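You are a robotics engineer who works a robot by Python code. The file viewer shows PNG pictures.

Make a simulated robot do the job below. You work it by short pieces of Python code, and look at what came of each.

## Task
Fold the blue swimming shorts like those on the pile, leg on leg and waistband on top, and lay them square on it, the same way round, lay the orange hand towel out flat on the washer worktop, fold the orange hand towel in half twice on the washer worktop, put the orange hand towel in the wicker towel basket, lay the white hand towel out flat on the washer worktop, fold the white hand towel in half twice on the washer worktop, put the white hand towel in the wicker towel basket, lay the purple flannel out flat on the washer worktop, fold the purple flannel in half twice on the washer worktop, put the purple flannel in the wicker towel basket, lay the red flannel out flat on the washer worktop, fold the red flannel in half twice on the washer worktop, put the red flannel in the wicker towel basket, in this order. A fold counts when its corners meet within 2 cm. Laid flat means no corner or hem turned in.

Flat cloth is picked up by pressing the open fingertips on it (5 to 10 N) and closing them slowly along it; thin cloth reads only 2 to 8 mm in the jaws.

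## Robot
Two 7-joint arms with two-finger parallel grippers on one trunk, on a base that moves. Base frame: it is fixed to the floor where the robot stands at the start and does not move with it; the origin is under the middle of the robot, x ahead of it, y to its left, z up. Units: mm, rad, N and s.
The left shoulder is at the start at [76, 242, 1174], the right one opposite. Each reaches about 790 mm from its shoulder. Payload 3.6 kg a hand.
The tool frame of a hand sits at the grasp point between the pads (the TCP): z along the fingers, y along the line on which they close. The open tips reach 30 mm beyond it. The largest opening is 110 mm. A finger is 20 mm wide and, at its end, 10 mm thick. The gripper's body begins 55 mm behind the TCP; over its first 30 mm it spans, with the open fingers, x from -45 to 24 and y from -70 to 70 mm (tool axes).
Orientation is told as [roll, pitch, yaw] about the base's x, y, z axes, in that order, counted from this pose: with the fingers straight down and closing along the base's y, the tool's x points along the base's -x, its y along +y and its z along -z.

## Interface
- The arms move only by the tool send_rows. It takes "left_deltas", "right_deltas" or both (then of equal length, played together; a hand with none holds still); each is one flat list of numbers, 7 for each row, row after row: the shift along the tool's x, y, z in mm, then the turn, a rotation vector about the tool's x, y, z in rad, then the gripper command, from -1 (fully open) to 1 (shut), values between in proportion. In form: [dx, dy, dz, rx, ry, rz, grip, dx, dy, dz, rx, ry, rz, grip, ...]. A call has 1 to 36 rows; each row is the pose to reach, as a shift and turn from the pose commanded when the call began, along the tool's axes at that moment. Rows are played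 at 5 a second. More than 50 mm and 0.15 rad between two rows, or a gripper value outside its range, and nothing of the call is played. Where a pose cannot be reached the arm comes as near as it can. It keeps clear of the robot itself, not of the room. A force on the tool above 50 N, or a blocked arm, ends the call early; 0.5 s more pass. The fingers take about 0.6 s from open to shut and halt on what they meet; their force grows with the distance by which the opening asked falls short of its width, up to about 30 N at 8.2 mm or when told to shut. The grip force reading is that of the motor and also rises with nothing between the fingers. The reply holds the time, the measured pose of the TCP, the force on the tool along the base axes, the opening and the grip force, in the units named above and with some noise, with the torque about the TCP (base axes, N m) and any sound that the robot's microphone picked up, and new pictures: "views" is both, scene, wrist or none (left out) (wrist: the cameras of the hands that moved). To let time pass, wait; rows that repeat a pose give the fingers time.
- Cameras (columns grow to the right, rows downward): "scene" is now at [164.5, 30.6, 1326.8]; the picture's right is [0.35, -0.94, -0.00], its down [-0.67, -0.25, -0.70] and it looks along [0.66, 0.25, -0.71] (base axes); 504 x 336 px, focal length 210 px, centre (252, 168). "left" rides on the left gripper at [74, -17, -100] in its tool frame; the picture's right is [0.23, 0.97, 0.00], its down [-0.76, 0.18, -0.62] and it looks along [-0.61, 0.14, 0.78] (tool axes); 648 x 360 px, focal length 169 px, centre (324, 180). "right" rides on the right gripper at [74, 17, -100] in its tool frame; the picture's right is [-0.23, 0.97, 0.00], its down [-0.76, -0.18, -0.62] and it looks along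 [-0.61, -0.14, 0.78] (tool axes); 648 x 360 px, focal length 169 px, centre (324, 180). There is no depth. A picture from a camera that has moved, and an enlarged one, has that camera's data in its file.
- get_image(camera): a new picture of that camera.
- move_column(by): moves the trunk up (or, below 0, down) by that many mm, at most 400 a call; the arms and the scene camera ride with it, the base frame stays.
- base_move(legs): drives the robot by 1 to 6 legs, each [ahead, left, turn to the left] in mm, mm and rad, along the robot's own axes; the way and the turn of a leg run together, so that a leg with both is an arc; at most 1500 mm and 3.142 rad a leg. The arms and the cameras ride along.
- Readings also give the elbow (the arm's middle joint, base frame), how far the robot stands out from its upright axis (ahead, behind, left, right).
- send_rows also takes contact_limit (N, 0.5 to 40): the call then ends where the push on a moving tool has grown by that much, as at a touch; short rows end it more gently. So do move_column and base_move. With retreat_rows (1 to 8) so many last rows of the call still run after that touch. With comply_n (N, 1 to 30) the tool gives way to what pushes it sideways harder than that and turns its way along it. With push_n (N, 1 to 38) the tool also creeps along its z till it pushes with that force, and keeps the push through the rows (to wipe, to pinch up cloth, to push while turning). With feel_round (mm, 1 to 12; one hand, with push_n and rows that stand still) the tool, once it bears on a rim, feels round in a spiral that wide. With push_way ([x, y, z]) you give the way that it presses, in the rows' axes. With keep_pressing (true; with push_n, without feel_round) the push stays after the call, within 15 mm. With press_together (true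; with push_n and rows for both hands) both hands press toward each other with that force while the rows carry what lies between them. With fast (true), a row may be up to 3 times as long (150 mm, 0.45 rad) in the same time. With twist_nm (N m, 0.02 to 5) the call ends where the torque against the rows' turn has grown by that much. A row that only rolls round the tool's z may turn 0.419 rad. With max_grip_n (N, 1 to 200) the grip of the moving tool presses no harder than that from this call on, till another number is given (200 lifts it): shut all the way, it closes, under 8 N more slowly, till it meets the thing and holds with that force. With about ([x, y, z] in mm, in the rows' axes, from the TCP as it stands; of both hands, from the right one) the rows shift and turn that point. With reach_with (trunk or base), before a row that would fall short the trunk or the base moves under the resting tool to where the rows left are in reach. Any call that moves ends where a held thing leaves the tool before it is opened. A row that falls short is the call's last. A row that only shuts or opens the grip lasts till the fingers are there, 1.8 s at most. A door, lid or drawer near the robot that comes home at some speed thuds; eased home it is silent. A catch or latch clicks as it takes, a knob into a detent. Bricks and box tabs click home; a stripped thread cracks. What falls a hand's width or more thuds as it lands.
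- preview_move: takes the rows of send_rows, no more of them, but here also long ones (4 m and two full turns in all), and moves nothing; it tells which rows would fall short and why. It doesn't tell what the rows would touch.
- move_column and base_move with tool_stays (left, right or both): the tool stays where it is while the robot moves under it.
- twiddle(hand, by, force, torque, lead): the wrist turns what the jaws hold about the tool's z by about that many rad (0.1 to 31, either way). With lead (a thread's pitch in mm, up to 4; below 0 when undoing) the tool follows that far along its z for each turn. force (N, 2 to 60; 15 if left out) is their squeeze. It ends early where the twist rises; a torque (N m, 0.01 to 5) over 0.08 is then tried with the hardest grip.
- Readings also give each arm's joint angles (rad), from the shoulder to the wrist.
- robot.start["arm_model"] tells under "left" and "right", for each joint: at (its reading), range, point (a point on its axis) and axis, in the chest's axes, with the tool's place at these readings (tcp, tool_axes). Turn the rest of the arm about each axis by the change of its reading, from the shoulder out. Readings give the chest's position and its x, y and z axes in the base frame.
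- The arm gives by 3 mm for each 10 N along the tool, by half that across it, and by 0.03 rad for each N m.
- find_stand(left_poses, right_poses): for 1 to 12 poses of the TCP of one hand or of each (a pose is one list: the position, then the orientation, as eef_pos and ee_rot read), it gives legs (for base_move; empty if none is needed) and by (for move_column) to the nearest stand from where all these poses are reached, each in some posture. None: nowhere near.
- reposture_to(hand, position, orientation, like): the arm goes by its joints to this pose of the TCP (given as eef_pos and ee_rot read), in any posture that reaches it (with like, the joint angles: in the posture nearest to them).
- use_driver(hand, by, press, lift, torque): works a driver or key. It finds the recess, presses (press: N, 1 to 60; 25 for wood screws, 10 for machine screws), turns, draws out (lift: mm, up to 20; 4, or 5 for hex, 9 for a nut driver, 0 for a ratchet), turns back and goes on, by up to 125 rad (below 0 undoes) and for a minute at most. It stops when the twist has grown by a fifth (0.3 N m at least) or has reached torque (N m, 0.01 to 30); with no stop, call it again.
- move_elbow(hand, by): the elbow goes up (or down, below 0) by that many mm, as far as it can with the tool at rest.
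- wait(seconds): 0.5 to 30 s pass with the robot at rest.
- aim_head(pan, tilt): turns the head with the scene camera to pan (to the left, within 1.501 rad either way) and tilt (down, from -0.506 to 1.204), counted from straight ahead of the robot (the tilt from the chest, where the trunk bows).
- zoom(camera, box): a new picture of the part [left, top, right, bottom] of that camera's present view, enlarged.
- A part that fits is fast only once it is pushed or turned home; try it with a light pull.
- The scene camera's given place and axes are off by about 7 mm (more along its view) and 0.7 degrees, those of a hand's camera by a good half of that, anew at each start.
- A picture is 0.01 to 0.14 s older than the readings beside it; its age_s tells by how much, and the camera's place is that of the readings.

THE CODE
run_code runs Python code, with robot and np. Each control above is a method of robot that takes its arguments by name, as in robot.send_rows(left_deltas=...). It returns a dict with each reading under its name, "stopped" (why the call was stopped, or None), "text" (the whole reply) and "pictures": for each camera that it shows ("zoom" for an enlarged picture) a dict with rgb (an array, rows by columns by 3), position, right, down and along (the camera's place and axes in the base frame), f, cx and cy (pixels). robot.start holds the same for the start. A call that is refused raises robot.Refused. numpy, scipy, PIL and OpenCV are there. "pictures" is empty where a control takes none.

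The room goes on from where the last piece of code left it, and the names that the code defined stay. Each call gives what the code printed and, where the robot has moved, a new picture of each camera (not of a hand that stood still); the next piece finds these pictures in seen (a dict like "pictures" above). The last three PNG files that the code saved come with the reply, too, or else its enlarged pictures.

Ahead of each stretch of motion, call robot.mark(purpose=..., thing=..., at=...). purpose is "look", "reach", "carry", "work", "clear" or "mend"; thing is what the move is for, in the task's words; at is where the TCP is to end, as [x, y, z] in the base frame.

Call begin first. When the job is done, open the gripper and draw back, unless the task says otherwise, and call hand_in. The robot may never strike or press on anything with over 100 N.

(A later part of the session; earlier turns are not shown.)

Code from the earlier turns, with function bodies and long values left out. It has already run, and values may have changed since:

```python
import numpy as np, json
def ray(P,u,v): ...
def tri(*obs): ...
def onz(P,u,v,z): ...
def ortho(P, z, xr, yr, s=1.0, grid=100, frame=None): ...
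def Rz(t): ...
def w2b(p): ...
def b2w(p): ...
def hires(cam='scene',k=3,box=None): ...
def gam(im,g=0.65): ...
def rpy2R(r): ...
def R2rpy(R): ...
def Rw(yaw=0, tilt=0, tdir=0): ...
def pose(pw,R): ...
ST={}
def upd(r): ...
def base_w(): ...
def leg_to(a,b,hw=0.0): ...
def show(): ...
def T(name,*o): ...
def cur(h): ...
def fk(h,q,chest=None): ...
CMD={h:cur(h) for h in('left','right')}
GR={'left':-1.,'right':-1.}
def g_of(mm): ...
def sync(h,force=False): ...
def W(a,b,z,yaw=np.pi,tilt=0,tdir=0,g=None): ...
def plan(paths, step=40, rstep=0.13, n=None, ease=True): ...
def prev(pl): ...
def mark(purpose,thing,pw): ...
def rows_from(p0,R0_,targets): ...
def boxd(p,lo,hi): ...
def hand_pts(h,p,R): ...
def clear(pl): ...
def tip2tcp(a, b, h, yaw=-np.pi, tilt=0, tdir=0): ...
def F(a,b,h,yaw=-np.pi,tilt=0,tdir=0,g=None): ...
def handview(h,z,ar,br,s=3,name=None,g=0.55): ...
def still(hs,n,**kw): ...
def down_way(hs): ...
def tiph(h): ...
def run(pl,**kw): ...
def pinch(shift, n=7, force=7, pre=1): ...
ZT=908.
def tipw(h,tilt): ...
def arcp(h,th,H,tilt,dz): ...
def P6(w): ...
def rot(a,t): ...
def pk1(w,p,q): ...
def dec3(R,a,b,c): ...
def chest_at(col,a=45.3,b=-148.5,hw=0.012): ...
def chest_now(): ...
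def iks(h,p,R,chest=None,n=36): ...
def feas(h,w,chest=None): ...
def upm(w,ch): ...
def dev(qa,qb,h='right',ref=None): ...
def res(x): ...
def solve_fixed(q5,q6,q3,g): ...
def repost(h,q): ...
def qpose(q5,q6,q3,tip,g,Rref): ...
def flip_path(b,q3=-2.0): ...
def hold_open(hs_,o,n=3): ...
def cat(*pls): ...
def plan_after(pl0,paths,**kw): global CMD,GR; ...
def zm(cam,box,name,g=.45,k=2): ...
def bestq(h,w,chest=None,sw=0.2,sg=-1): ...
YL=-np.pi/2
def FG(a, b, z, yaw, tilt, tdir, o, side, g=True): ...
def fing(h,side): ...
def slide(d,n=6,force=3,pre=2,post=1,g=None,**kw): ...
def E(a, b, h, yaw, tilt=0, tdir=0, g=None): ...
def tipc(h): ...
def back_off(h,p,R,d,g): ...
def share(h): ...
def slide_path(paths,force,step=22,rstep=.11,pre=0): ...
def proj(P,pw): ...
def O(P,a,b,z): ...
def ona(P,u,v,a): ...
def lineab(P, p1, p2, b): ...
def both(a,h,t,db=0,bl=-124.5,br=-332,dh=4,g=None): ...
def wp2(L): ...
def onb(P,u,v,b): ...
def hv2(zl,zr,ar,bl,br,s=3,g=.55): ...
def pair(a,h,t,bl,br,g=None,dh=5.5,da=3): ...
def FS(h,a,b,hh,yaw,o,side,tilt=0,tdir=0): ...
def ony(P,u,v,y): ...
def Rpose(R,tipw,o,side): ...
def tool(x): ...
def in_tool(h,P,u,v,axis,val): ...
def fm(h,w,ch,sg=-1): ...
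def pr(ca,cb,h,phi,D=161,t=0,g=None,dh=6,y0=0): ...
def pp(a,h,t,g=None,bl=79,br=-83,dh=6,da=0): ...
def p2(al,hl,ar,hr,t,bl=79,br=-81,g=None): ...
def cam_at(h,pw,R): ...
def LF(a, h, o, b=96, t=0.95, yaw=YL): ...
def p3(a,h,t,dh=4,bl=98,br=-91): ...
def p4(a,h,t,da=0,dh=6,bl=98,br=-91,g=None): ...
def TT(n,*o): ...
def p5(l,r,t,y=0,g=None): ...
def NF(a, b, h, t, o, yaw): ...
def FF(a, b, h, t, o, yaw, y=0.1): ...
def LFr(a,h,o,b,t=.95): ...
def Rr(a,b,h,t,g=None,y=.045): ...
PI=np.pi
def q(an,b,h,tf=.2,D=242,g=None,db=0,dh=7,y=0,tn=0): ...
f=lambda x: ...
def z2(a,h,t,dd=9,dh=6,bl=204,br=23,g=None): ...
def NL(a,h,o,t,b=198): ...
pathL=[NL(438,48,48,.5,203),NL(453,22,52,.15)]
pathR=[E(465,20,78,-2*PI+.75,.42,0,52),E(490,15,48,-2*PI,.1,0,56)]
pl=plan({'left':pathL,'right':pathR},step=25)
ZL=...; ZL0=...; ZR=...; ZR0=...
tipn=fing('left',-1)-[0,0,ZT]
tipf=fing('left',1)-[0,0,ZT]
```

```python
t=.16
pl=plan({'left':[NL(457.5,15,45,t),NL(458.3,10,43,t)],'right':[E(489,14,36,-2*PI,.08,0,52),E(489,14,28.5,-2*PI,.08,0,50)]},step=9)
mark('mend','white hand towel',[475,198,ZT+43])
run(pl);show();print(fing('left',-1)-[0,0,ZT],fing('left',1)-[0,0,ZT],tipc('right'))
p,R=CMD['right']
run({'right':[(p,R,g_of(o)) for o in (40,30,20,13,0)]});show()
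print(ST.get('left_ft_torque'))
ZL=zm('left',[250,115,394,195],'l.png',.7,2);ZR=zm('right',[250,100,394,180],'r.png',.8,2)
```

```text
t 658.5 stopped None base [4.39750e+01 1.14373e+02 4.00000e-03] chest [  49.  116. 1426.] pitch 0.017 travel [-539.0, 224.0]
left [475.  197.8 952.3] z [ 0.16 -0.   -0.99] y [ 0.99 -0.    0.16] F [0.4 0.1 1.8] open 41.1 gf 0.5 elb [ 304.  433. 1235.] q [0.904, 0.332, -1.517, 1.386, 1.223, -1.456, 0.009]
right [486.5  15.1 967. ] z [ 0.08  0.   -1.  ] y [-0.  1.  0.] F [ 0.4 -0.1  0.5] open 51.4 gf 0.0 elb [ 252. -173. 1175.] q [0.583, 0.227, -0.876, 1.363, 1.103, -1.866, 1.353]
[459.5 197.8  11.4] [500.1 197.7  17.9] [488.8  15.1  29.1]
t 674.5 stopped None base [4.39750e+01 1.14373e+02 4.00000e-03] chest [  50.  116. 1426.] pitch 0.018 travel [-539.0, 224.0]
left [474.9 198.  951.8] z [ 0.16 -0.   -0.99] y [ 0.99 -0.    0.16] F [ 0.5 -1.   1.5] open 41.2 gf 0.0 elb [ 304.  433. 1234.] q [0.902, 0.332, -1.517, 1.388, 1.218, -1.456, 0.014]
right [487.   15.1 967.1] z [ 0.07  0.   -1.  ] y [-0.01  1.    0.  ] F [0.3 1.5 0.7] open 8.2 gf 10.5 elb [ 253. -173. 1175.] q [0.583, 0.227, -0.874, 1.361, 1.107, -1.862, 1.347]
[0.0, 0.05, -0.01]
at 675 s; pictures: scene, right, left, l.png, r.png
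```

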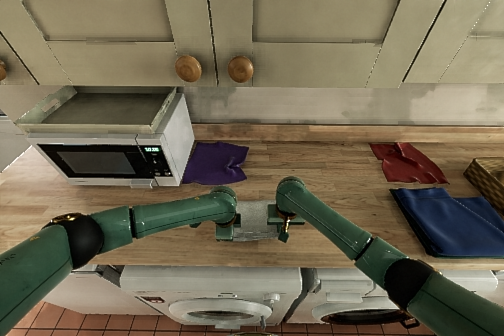

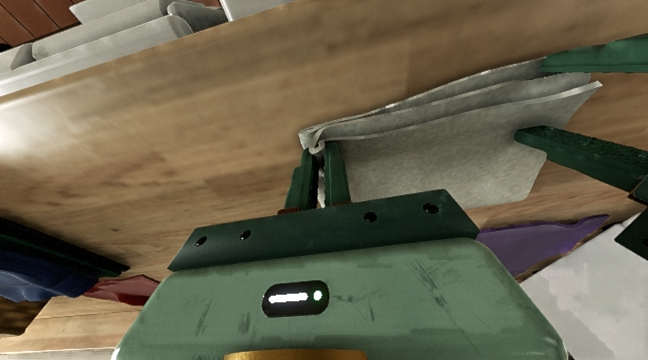

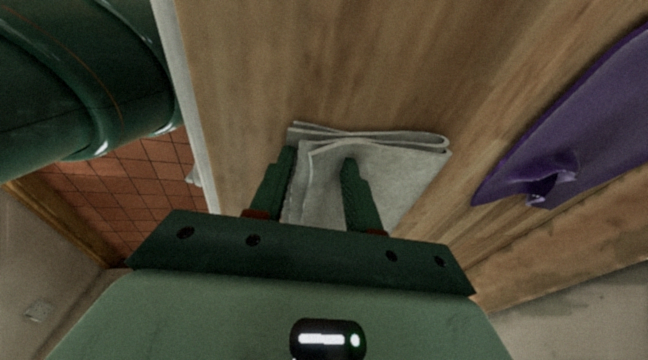

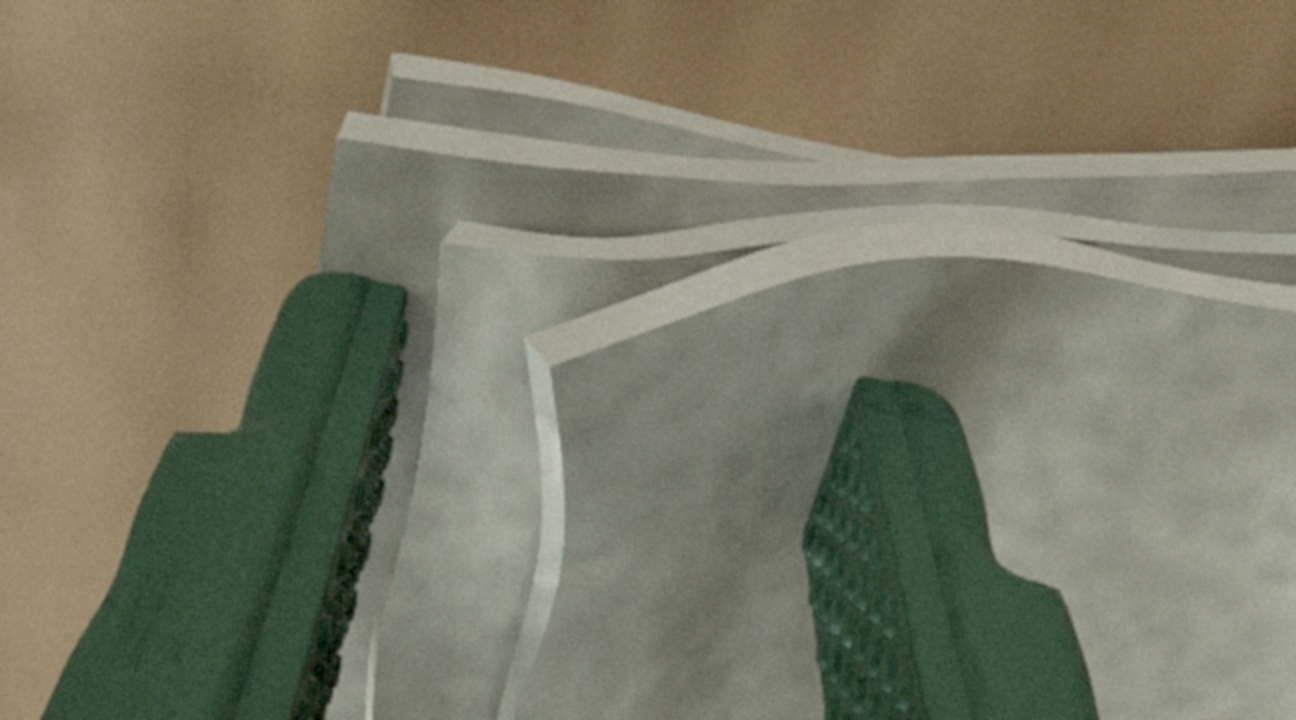

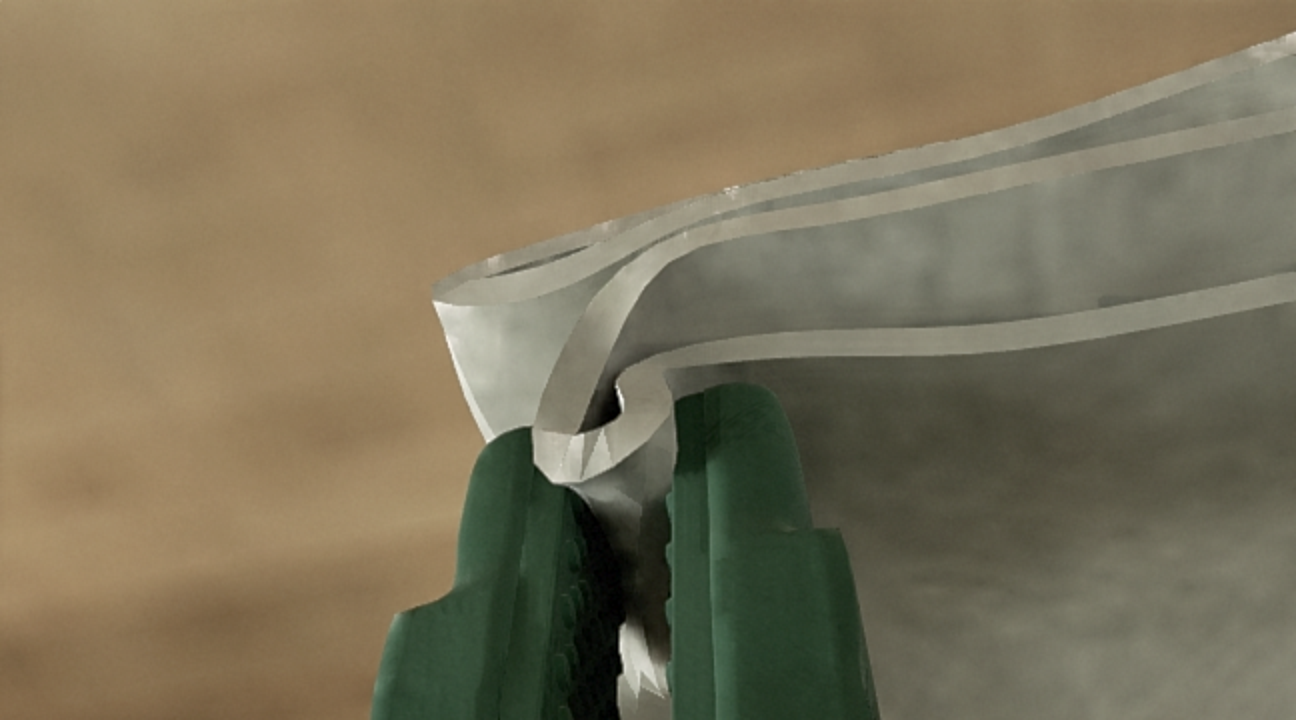

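```python
sync('left',True)
p,R=CMD['left'];o0=41.2
pl={'left':[(p,R,GR['left'])]*2+[(p+R[:,1]*(o0-o)/2,R,g_of(o)) for o in (35,29,23)]}
run(pl,push_n=3.5,push_way=down_way(['left']));show();print(fing('left',-1)-[0,0,ZT],fing('left',1)-[0,0,ZT])
ZL=zm('left',[250,115,394,195],'l.png',.7,2);ZR=zm('right',[480,30,648,160],'r.png',.8,2)
```

```text
t 675.8 stopped None base [4.39750e+01 1.14373e+02 4.00000e-03] chest [  49.  116. 1426.] pitch 0.017 travel [-539.0, 224.0]
left [482.8 197.9 951.5] z [ 0.16 -0.   -0.99] y [ 0.99 -0.    0.16] F [-0.8 -1.1  2.6] open 22.9 gf 0.3 elb [ 306.  429. 1235.] q [0.908, 0.318, -1.51, 1.349, 1.225, -1.442, -0.019]
right [486.9  15.1 967.2] z [ 0.07  0.   -1.  ] y [-0.01  1.    0.  ] F [0.2 1.4 0.7] open 8.2 gf 11.6 elb [ 253. -173. 1175.] q [0.583, 0.227, -0.874, 1.361, 1.107, -1.862, 1.347]
[476.3 197.9  12.1] [498.9 197.8  15.7]
at 676 s; pictures: scene, left, l.png, r.png
```

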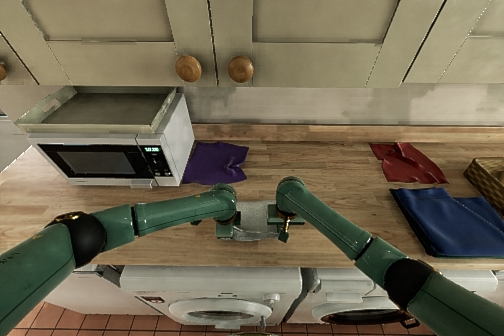

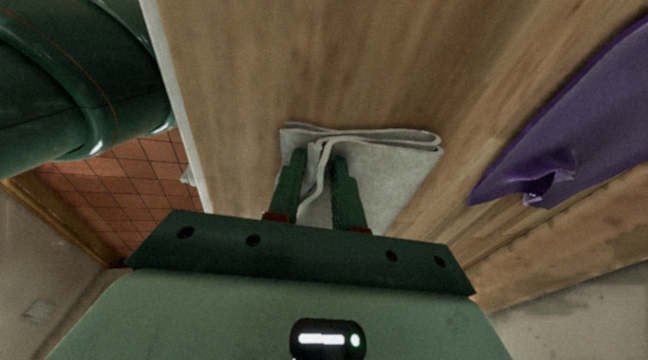

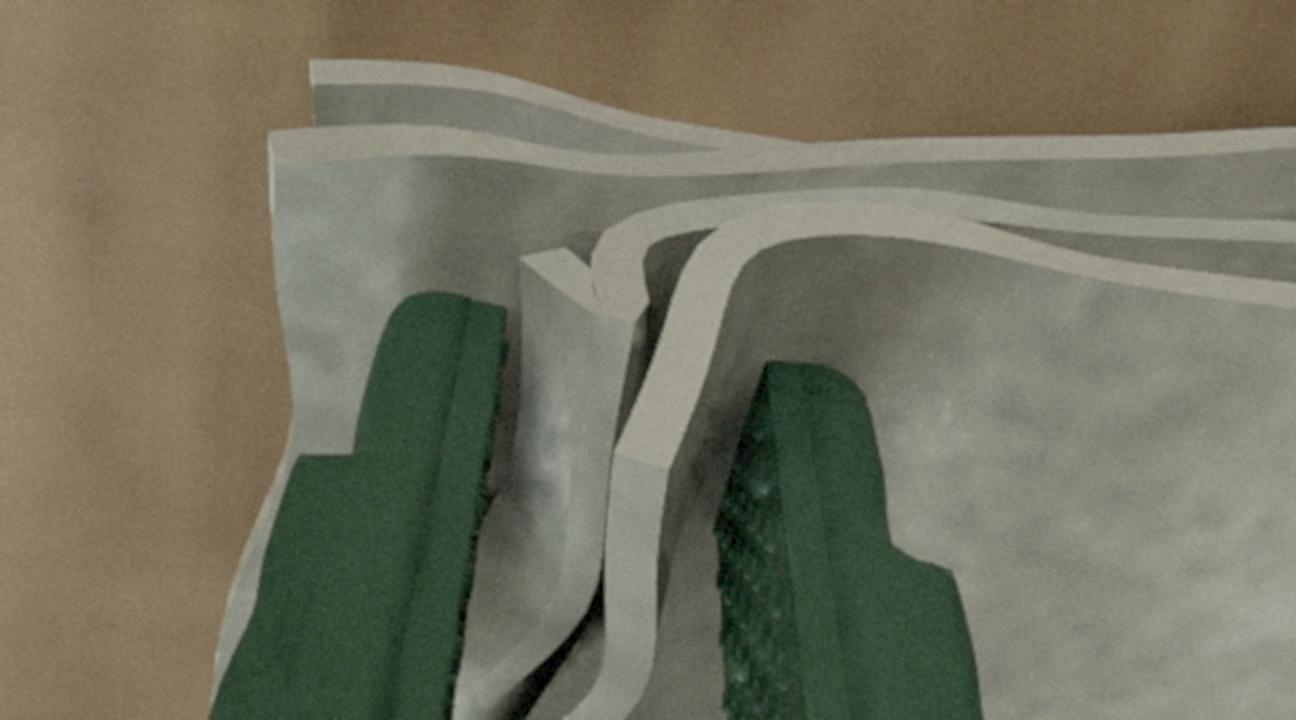

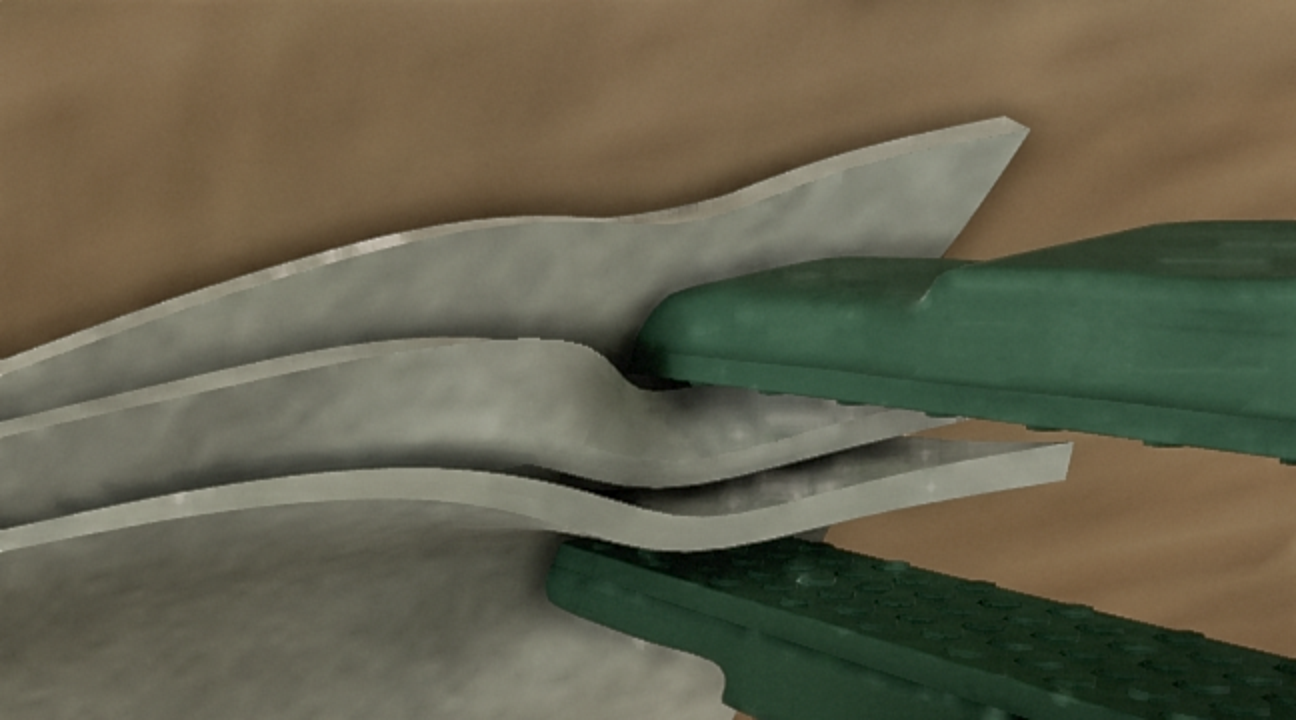

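```python
p,R=CMD['left'];o0=22.9
up=np.array([0,0,1.])
run({'left':[(p+R[:,1]*(o0-15)/2+.8*up,R,g_of(15)),(p+R[:,1]*(o0-10)/2+1.8*up,R,1.0),(p+R[:,1]*(o0-10)/2+2*up,R,1.0)]});show()
print(fing('left',-1)-[0,0,ZT],fing('left',1)-[0,0,ZT])
ZL=zm('left',[250,115,394,195],'l.png',.7,2);ZR=zm('right',[480,30,648,160],'r.png',.8,2)
```

```text
t 676.6 stopped None base [4.39750e+01 1.14373e+02 4.00000e-03] chest [  50.  116. 1426.] pitch 0.017 travel [-539.0, 224.0]
left [490.7 197.4 954.9] z [ 0.16 -0.01 -0.99] y [ 0.99 -0.    0.16] F [ 0.4 -1.7  3.2] open 7.4 gf 13.3 elb [ 308.  427. 1237.] q [0.918, 0.311, -1.501, 1.326, 1.239, -1.438, -0.044]
right [486.8  15.  967.1] z [ 0.07  0.   -1.  ] y [-0.01  1.    0.  ] F [0.1 1.4 0.8] open 8.2 gf 11.2 elb [ 253. -173. 1175.] q [0.583, 0.227, -0.874, 1.361, 1.107, -1.862, 1.347]
[491.9 197.3  16.7] [499.2 197.2  17.9]
at 677 s; pictures: scene, left, l.png, r.png
```

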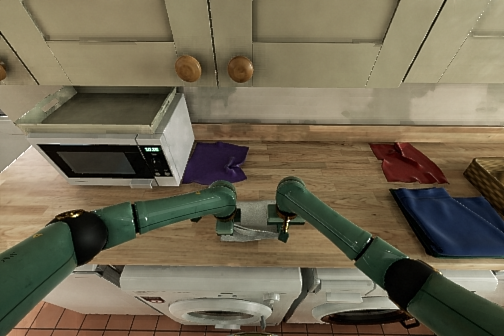

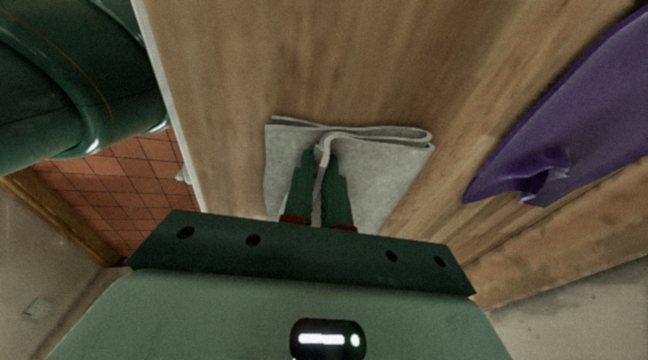

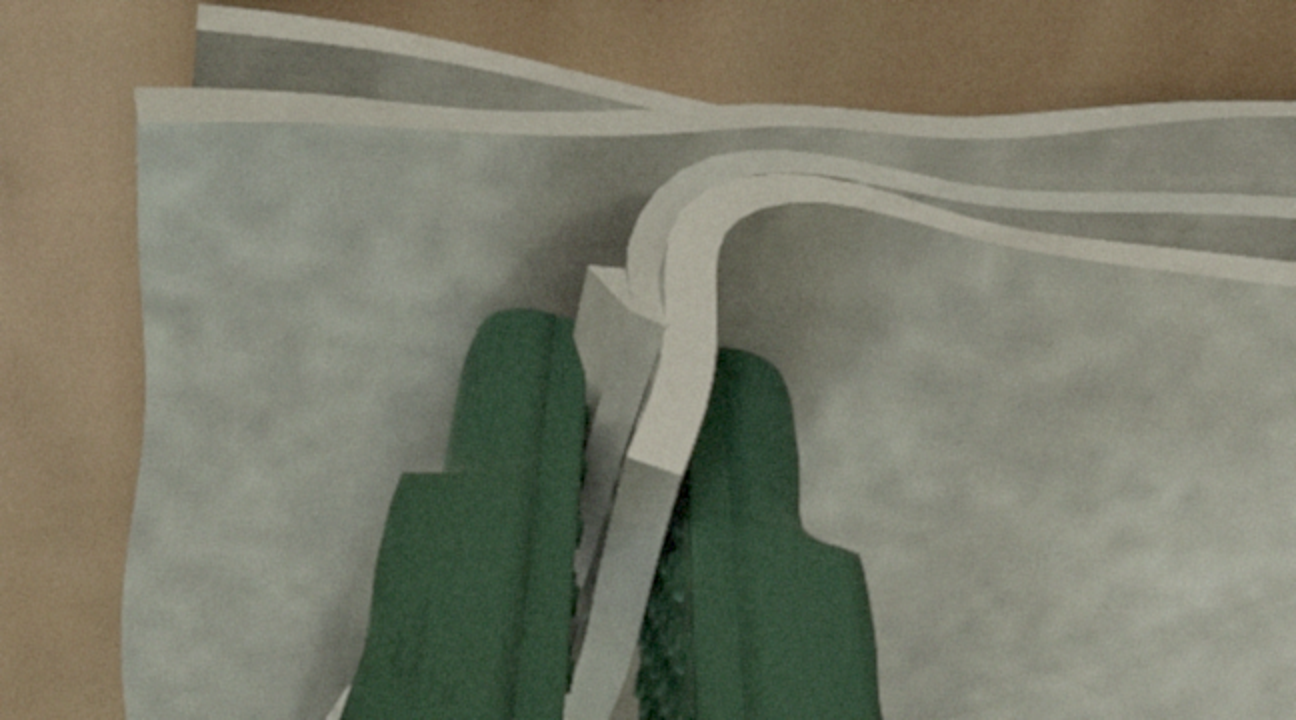

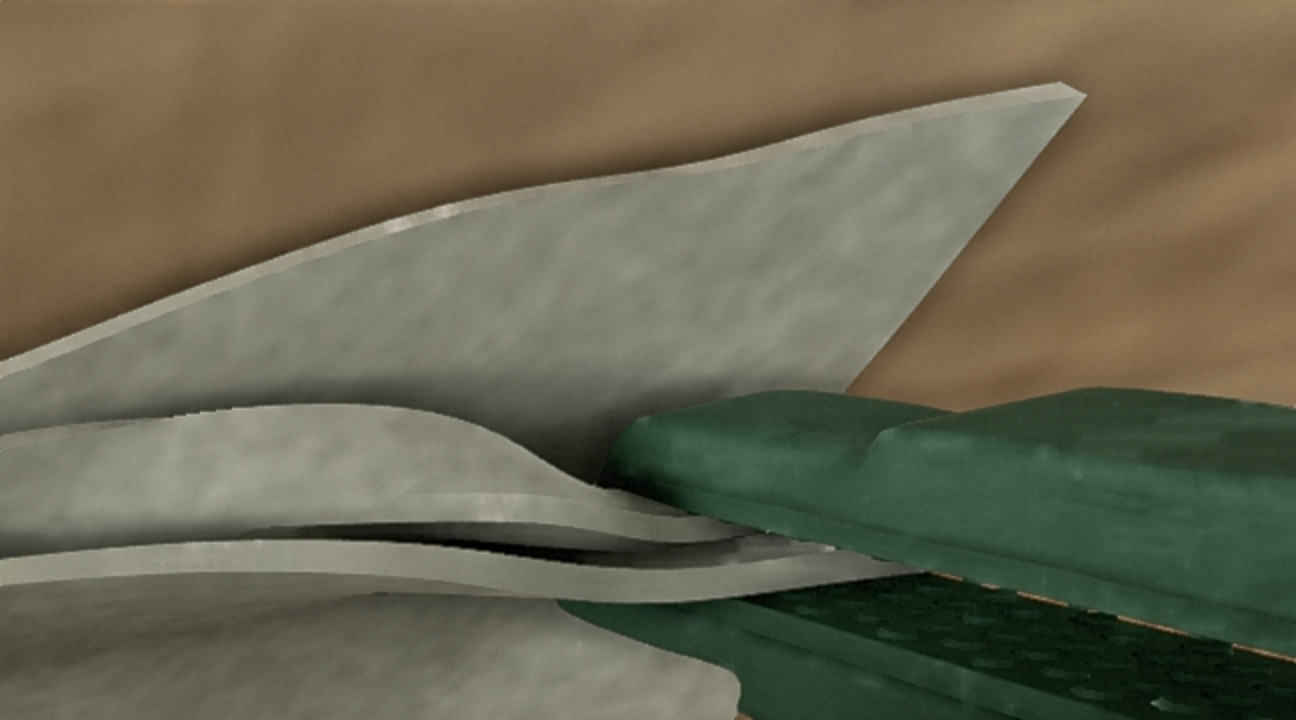

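```python
pathL=[E(496,197.5,38,YL,.16),E(490,197.5,52,YL,.16),E(486,197.5,38,YL,.16),E(485.3,197.8,20,YL,.16)]
pathR=[E(489.5,14.5,49,-2*PI,.08),E(487.5,14.5,62,-2*PI,.08),E(484.5,14.5,48,-2*PI,.08),E(484,14.5,30,-2*PI,.08)]
pl=plan({'left':pathL,'right':pathR},step=10)
mark('mend','white hand towel',[481,198,ZT+50])
run(pl);show();print(tipc('left'),tipc('right'))
ZL=zm('left',[250,115,394,195],'l.png',.7,2);ZR=zm('right',[250,100,394,180],'r.png',.8,2)
P=hires('scene',3);gam(ortho(P,ZT+10,(380,700),(-80,320),3,grid=50,frame=w2b),.9).save('o.png')
```

```text
t 678.8 stopped None base [4.39750e+01 1.14373e+02 4.00000e-03] chest [  50.  116. 1426.] pitch 0.018 travel [-539.0, 224.0]
left [481.9 197.4 956.7] z [ 0.16  0.   -0.99] y [0.99 0.   0.16] F [ 0.5 -1.6  1.7] open 7.2 gf 13.2 elb [ 307.  431. 1236.] q [0.911, 0.323, -1.504, 1.37, 1.234, -1.471, 0.005]
right [481.7  15.8 968.4] z [ 0.07  0.   -1.  ] y [-0.01  1.    0.  ] F [0.1 1.  1.1] open 8.2 gf 11.1 elb [ 249. -175. 1173.] q [0.571, 0.232, -0.873, 1.389, 1.108, -1.881, 1.365]
[486.7 197.5  19.1] [483.9  15.9  30.5]
at 679 s; pictures: scene, right, left, l.png, r.png, o.png
```

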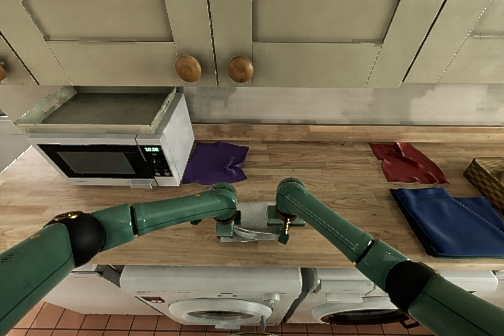

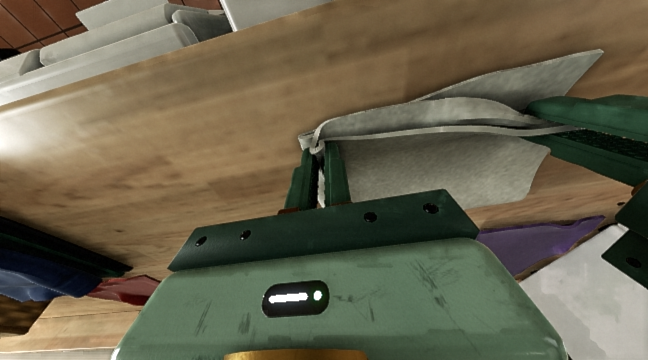

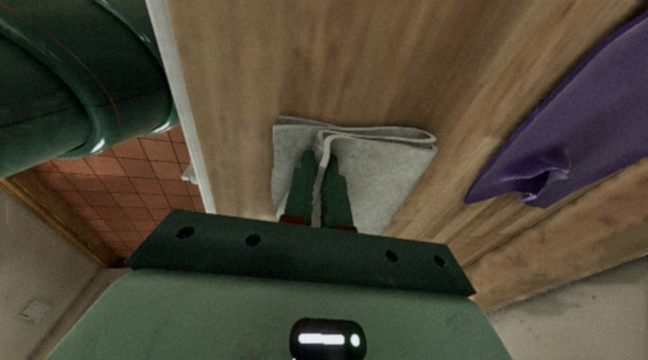

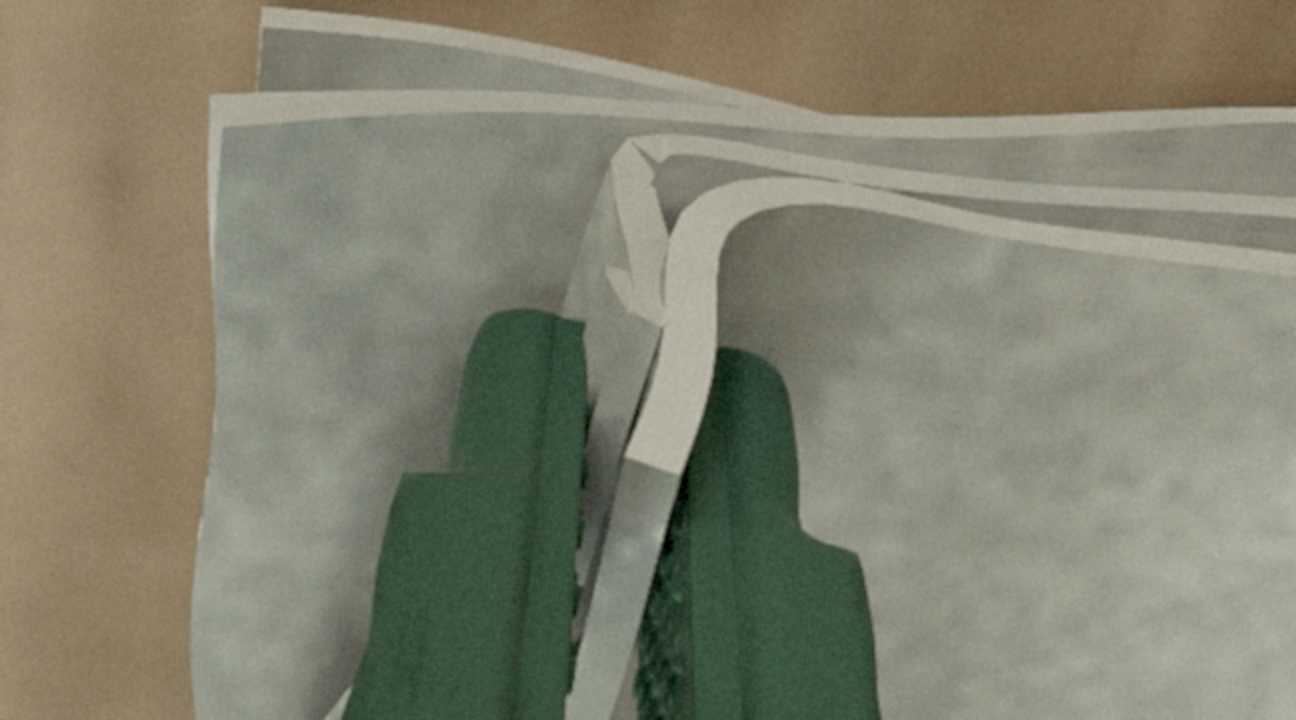

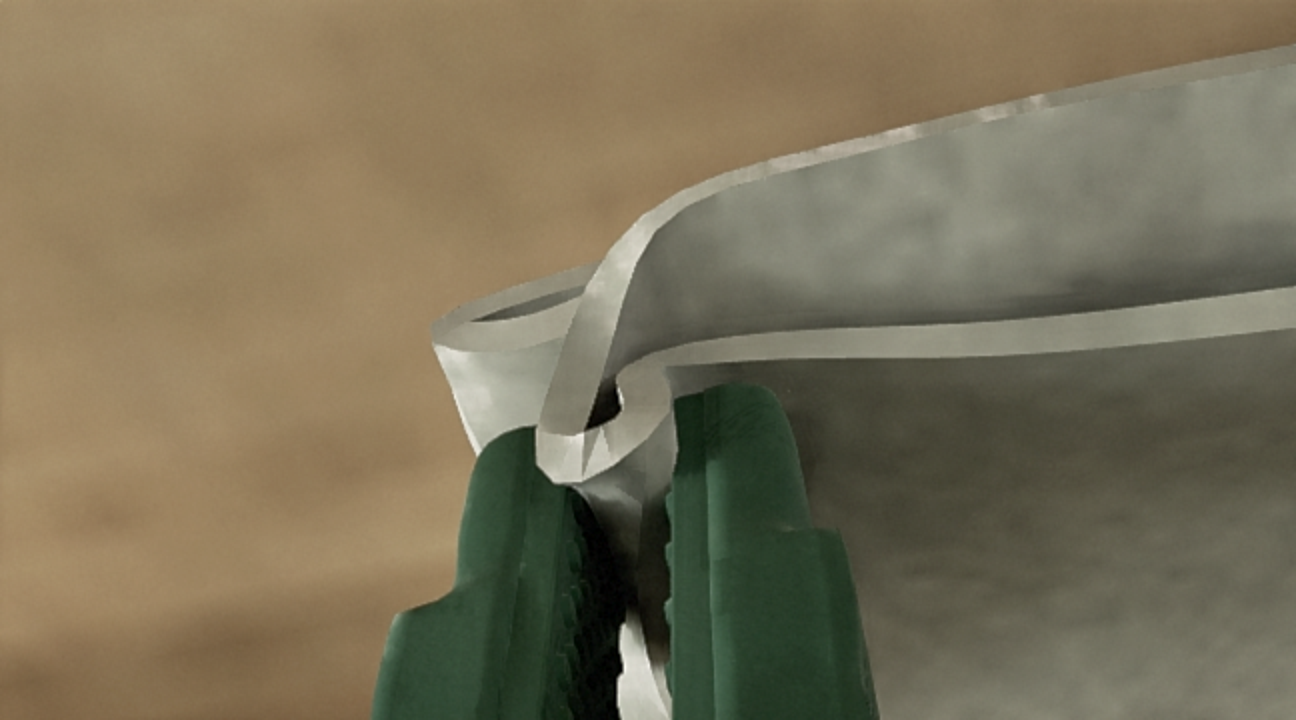

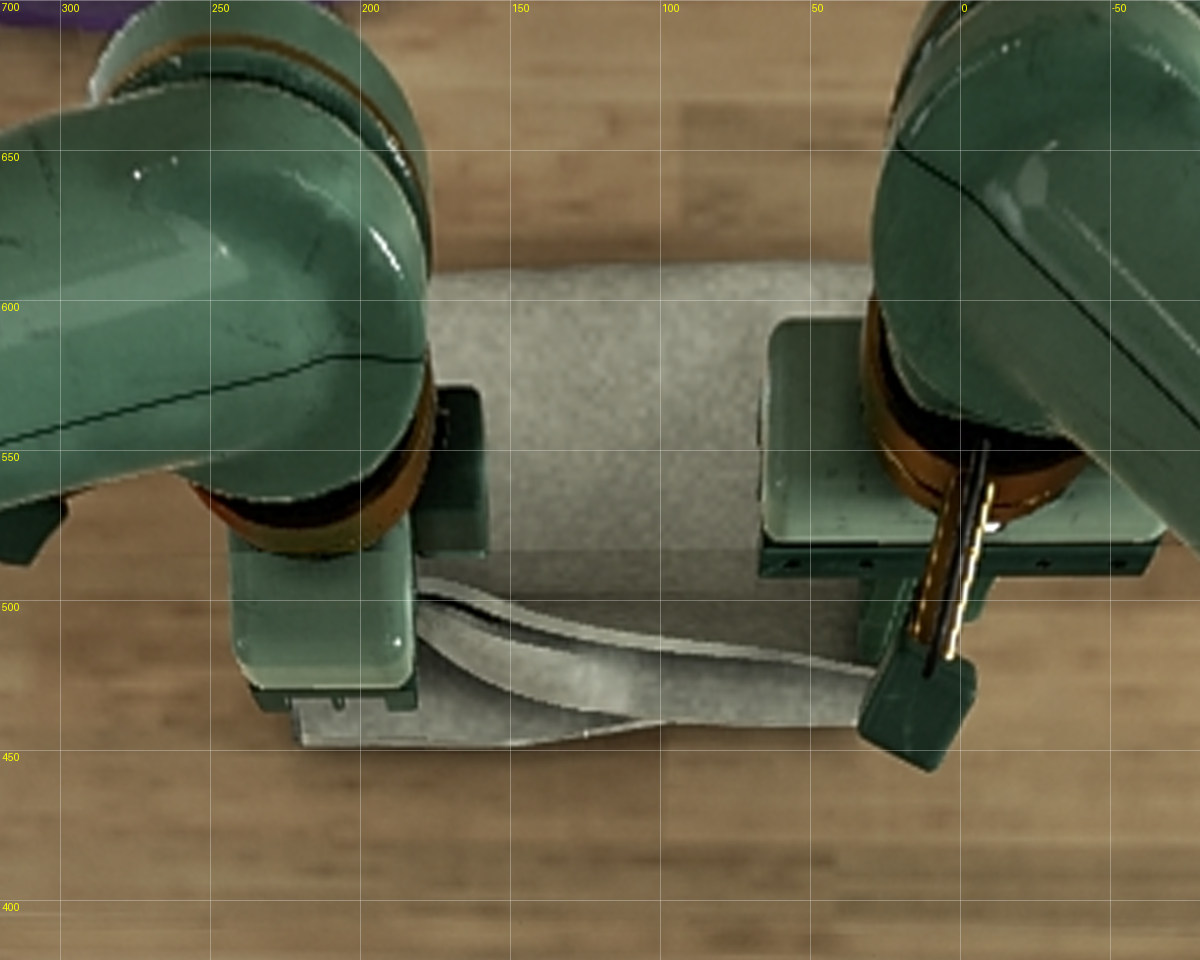

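```python
pathL=[FF(490.3,197.6,20,.13,24,YL,0),FF(490.3,197.6,21,.04,48,YL,0),FF(490,200,34,.04,56,YL,0),FF(490,208,62,.08,60,YL,0)]
pathR=[E(484,14.5,31,-2*PI,.08,0,26),E(484,13,33,-2*PI,.08,0,48),E(484,13,48,-2*PI,.08,0,56),E(482,13,75,-2*PI,.08,0,60)]
pl=plan({'left':pathL,'right':pathR},step=9)
mark('clear','white hand towel',[458,208,ZT+90])
run(pl);show();print(tipc('left'),tipc('right'))
ZL=zm('left',[250,95,412,185],'l.png',.7,2);ZR=zm('right',[270,60,594,240],'r.png',.8,2)
P=hires('scene',3);gam(ortho(P,ZT+10,(380,700),(-80,320),3,grid=50,frame=w2b),.9).save('o.png')
```

```text
t 681.5 stopped None base [4.39750e+01 1.14373e+02 4.00000e-03] chest [  50.  116. 1426.] pitch 0.018 travel [-539.0, 224.0]
left [459.  208.3 996.5] z [ 0.08 -0.   -1.  ] y [1.   0.   0.08] F [ 0.3 -0.3  0.1] open 60.7 gf 0.0 elb [ 309.  456. 1253.] q [0.962, 0.408, -1.489, 1.548, 1.41, -1.627, 0.096]
right [ 479.3   14.4 1013.4] z [ 0.08  0.   -1.  ] y [0. 1. 0.] F [0.2 0.2 0.2] open 60.8 gf 0.0 elb [ 253. -183. 1177.] q [0.585, 0.257, -0.834, 1.536, 1.23, -2.08, 1.506]
[461.4 208.2  58.6] [481.7  14.5  75.5]
at 682 s; pictures: scene, right, left, l.png, r.png, o.png
```

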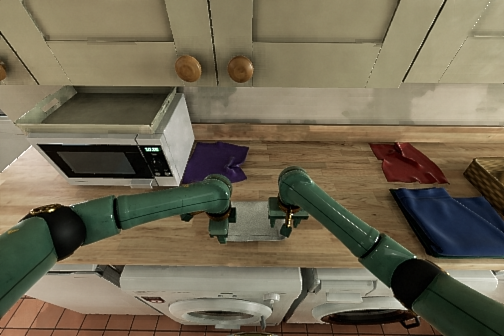

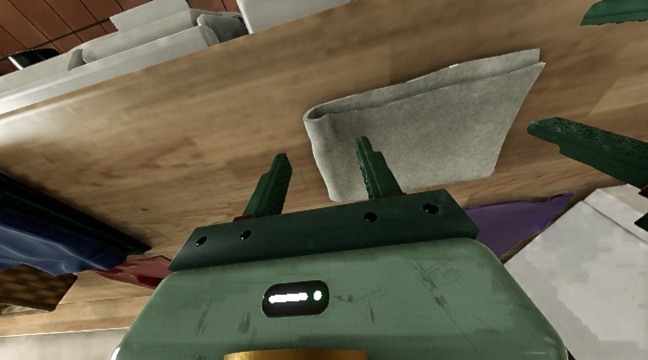

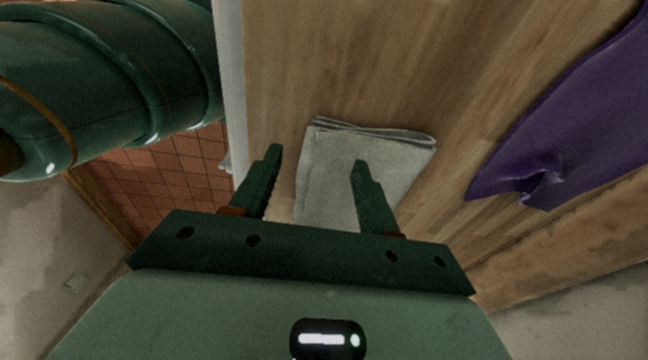

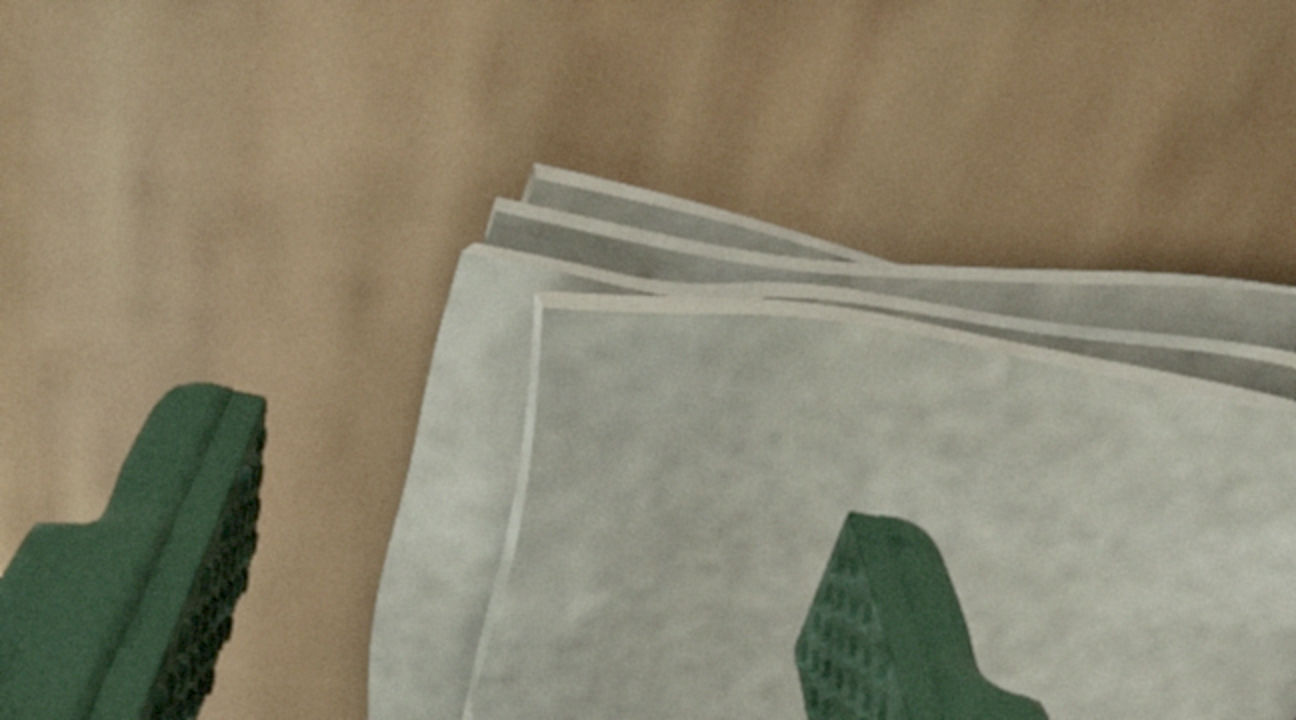

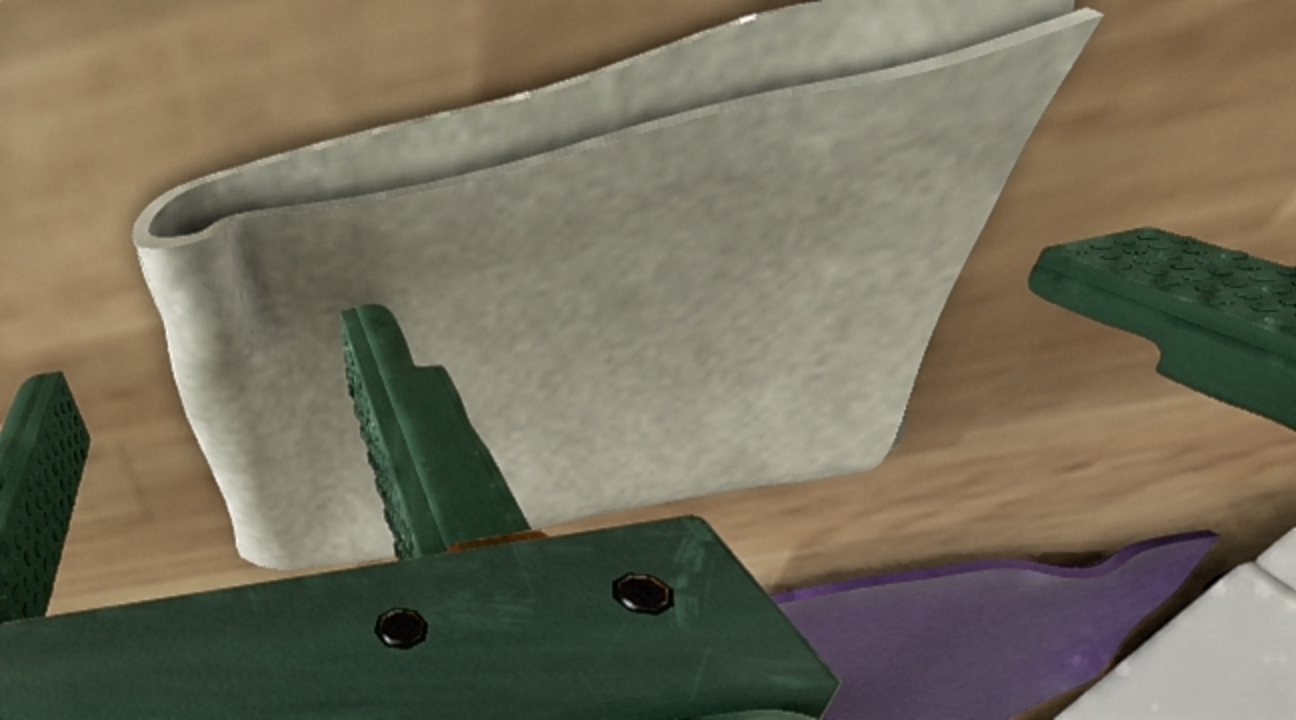

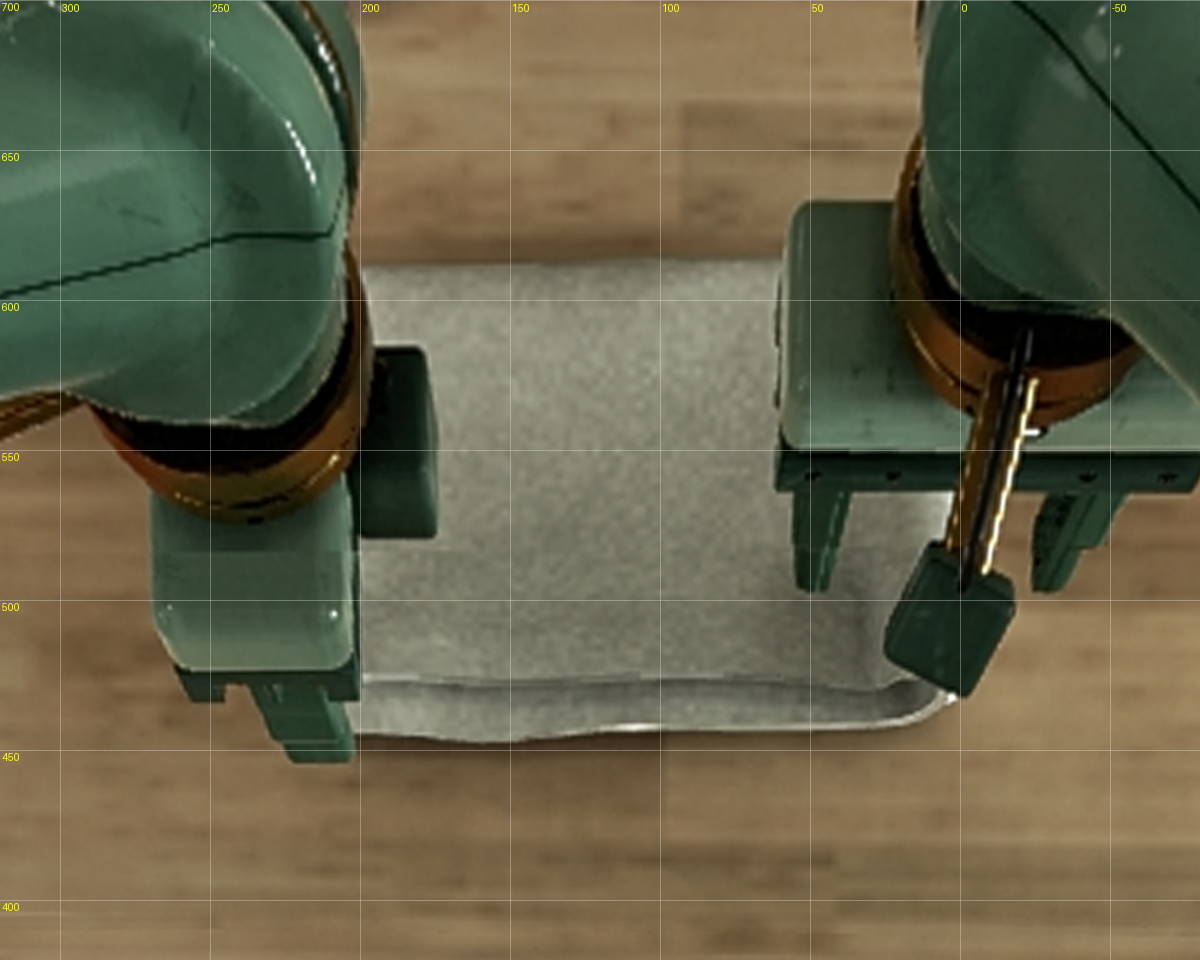

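```python
Z2=zm('right',[500,35,572,75],'r.png',.8,2)
for n,u,v,z in(('Tlow c',537,175,4.6),('Blow c',497,208,8),('Btop c',466,250,12),('Ttop c',541,306,16),('Ttop c',541,306,24),('Ttop c',541,306,30)):
    print(n,f(b2w(onz(ZL,u,v,ZT+z))))
TT('Ttop',(ZL,541,306),(ZR,1102,15))
ZL2=zm('left',[300,108,354,138],'l.png',.7,2)
```

```text
Tlow c [454.8 221.2   4.6]
Blow c [450.2 217.    8. ]
Btop c [446.8 212.1  12. ]
Ttop c [457.5 208.2  16. ]
Ttop c [456.4 211.6  24. ]
Ttop c [455.6 214.2  30. ]
Ttop [462.  212.5  29.8] [6.4 6.4]
at 682 s; pictures: r.png, l.png
```

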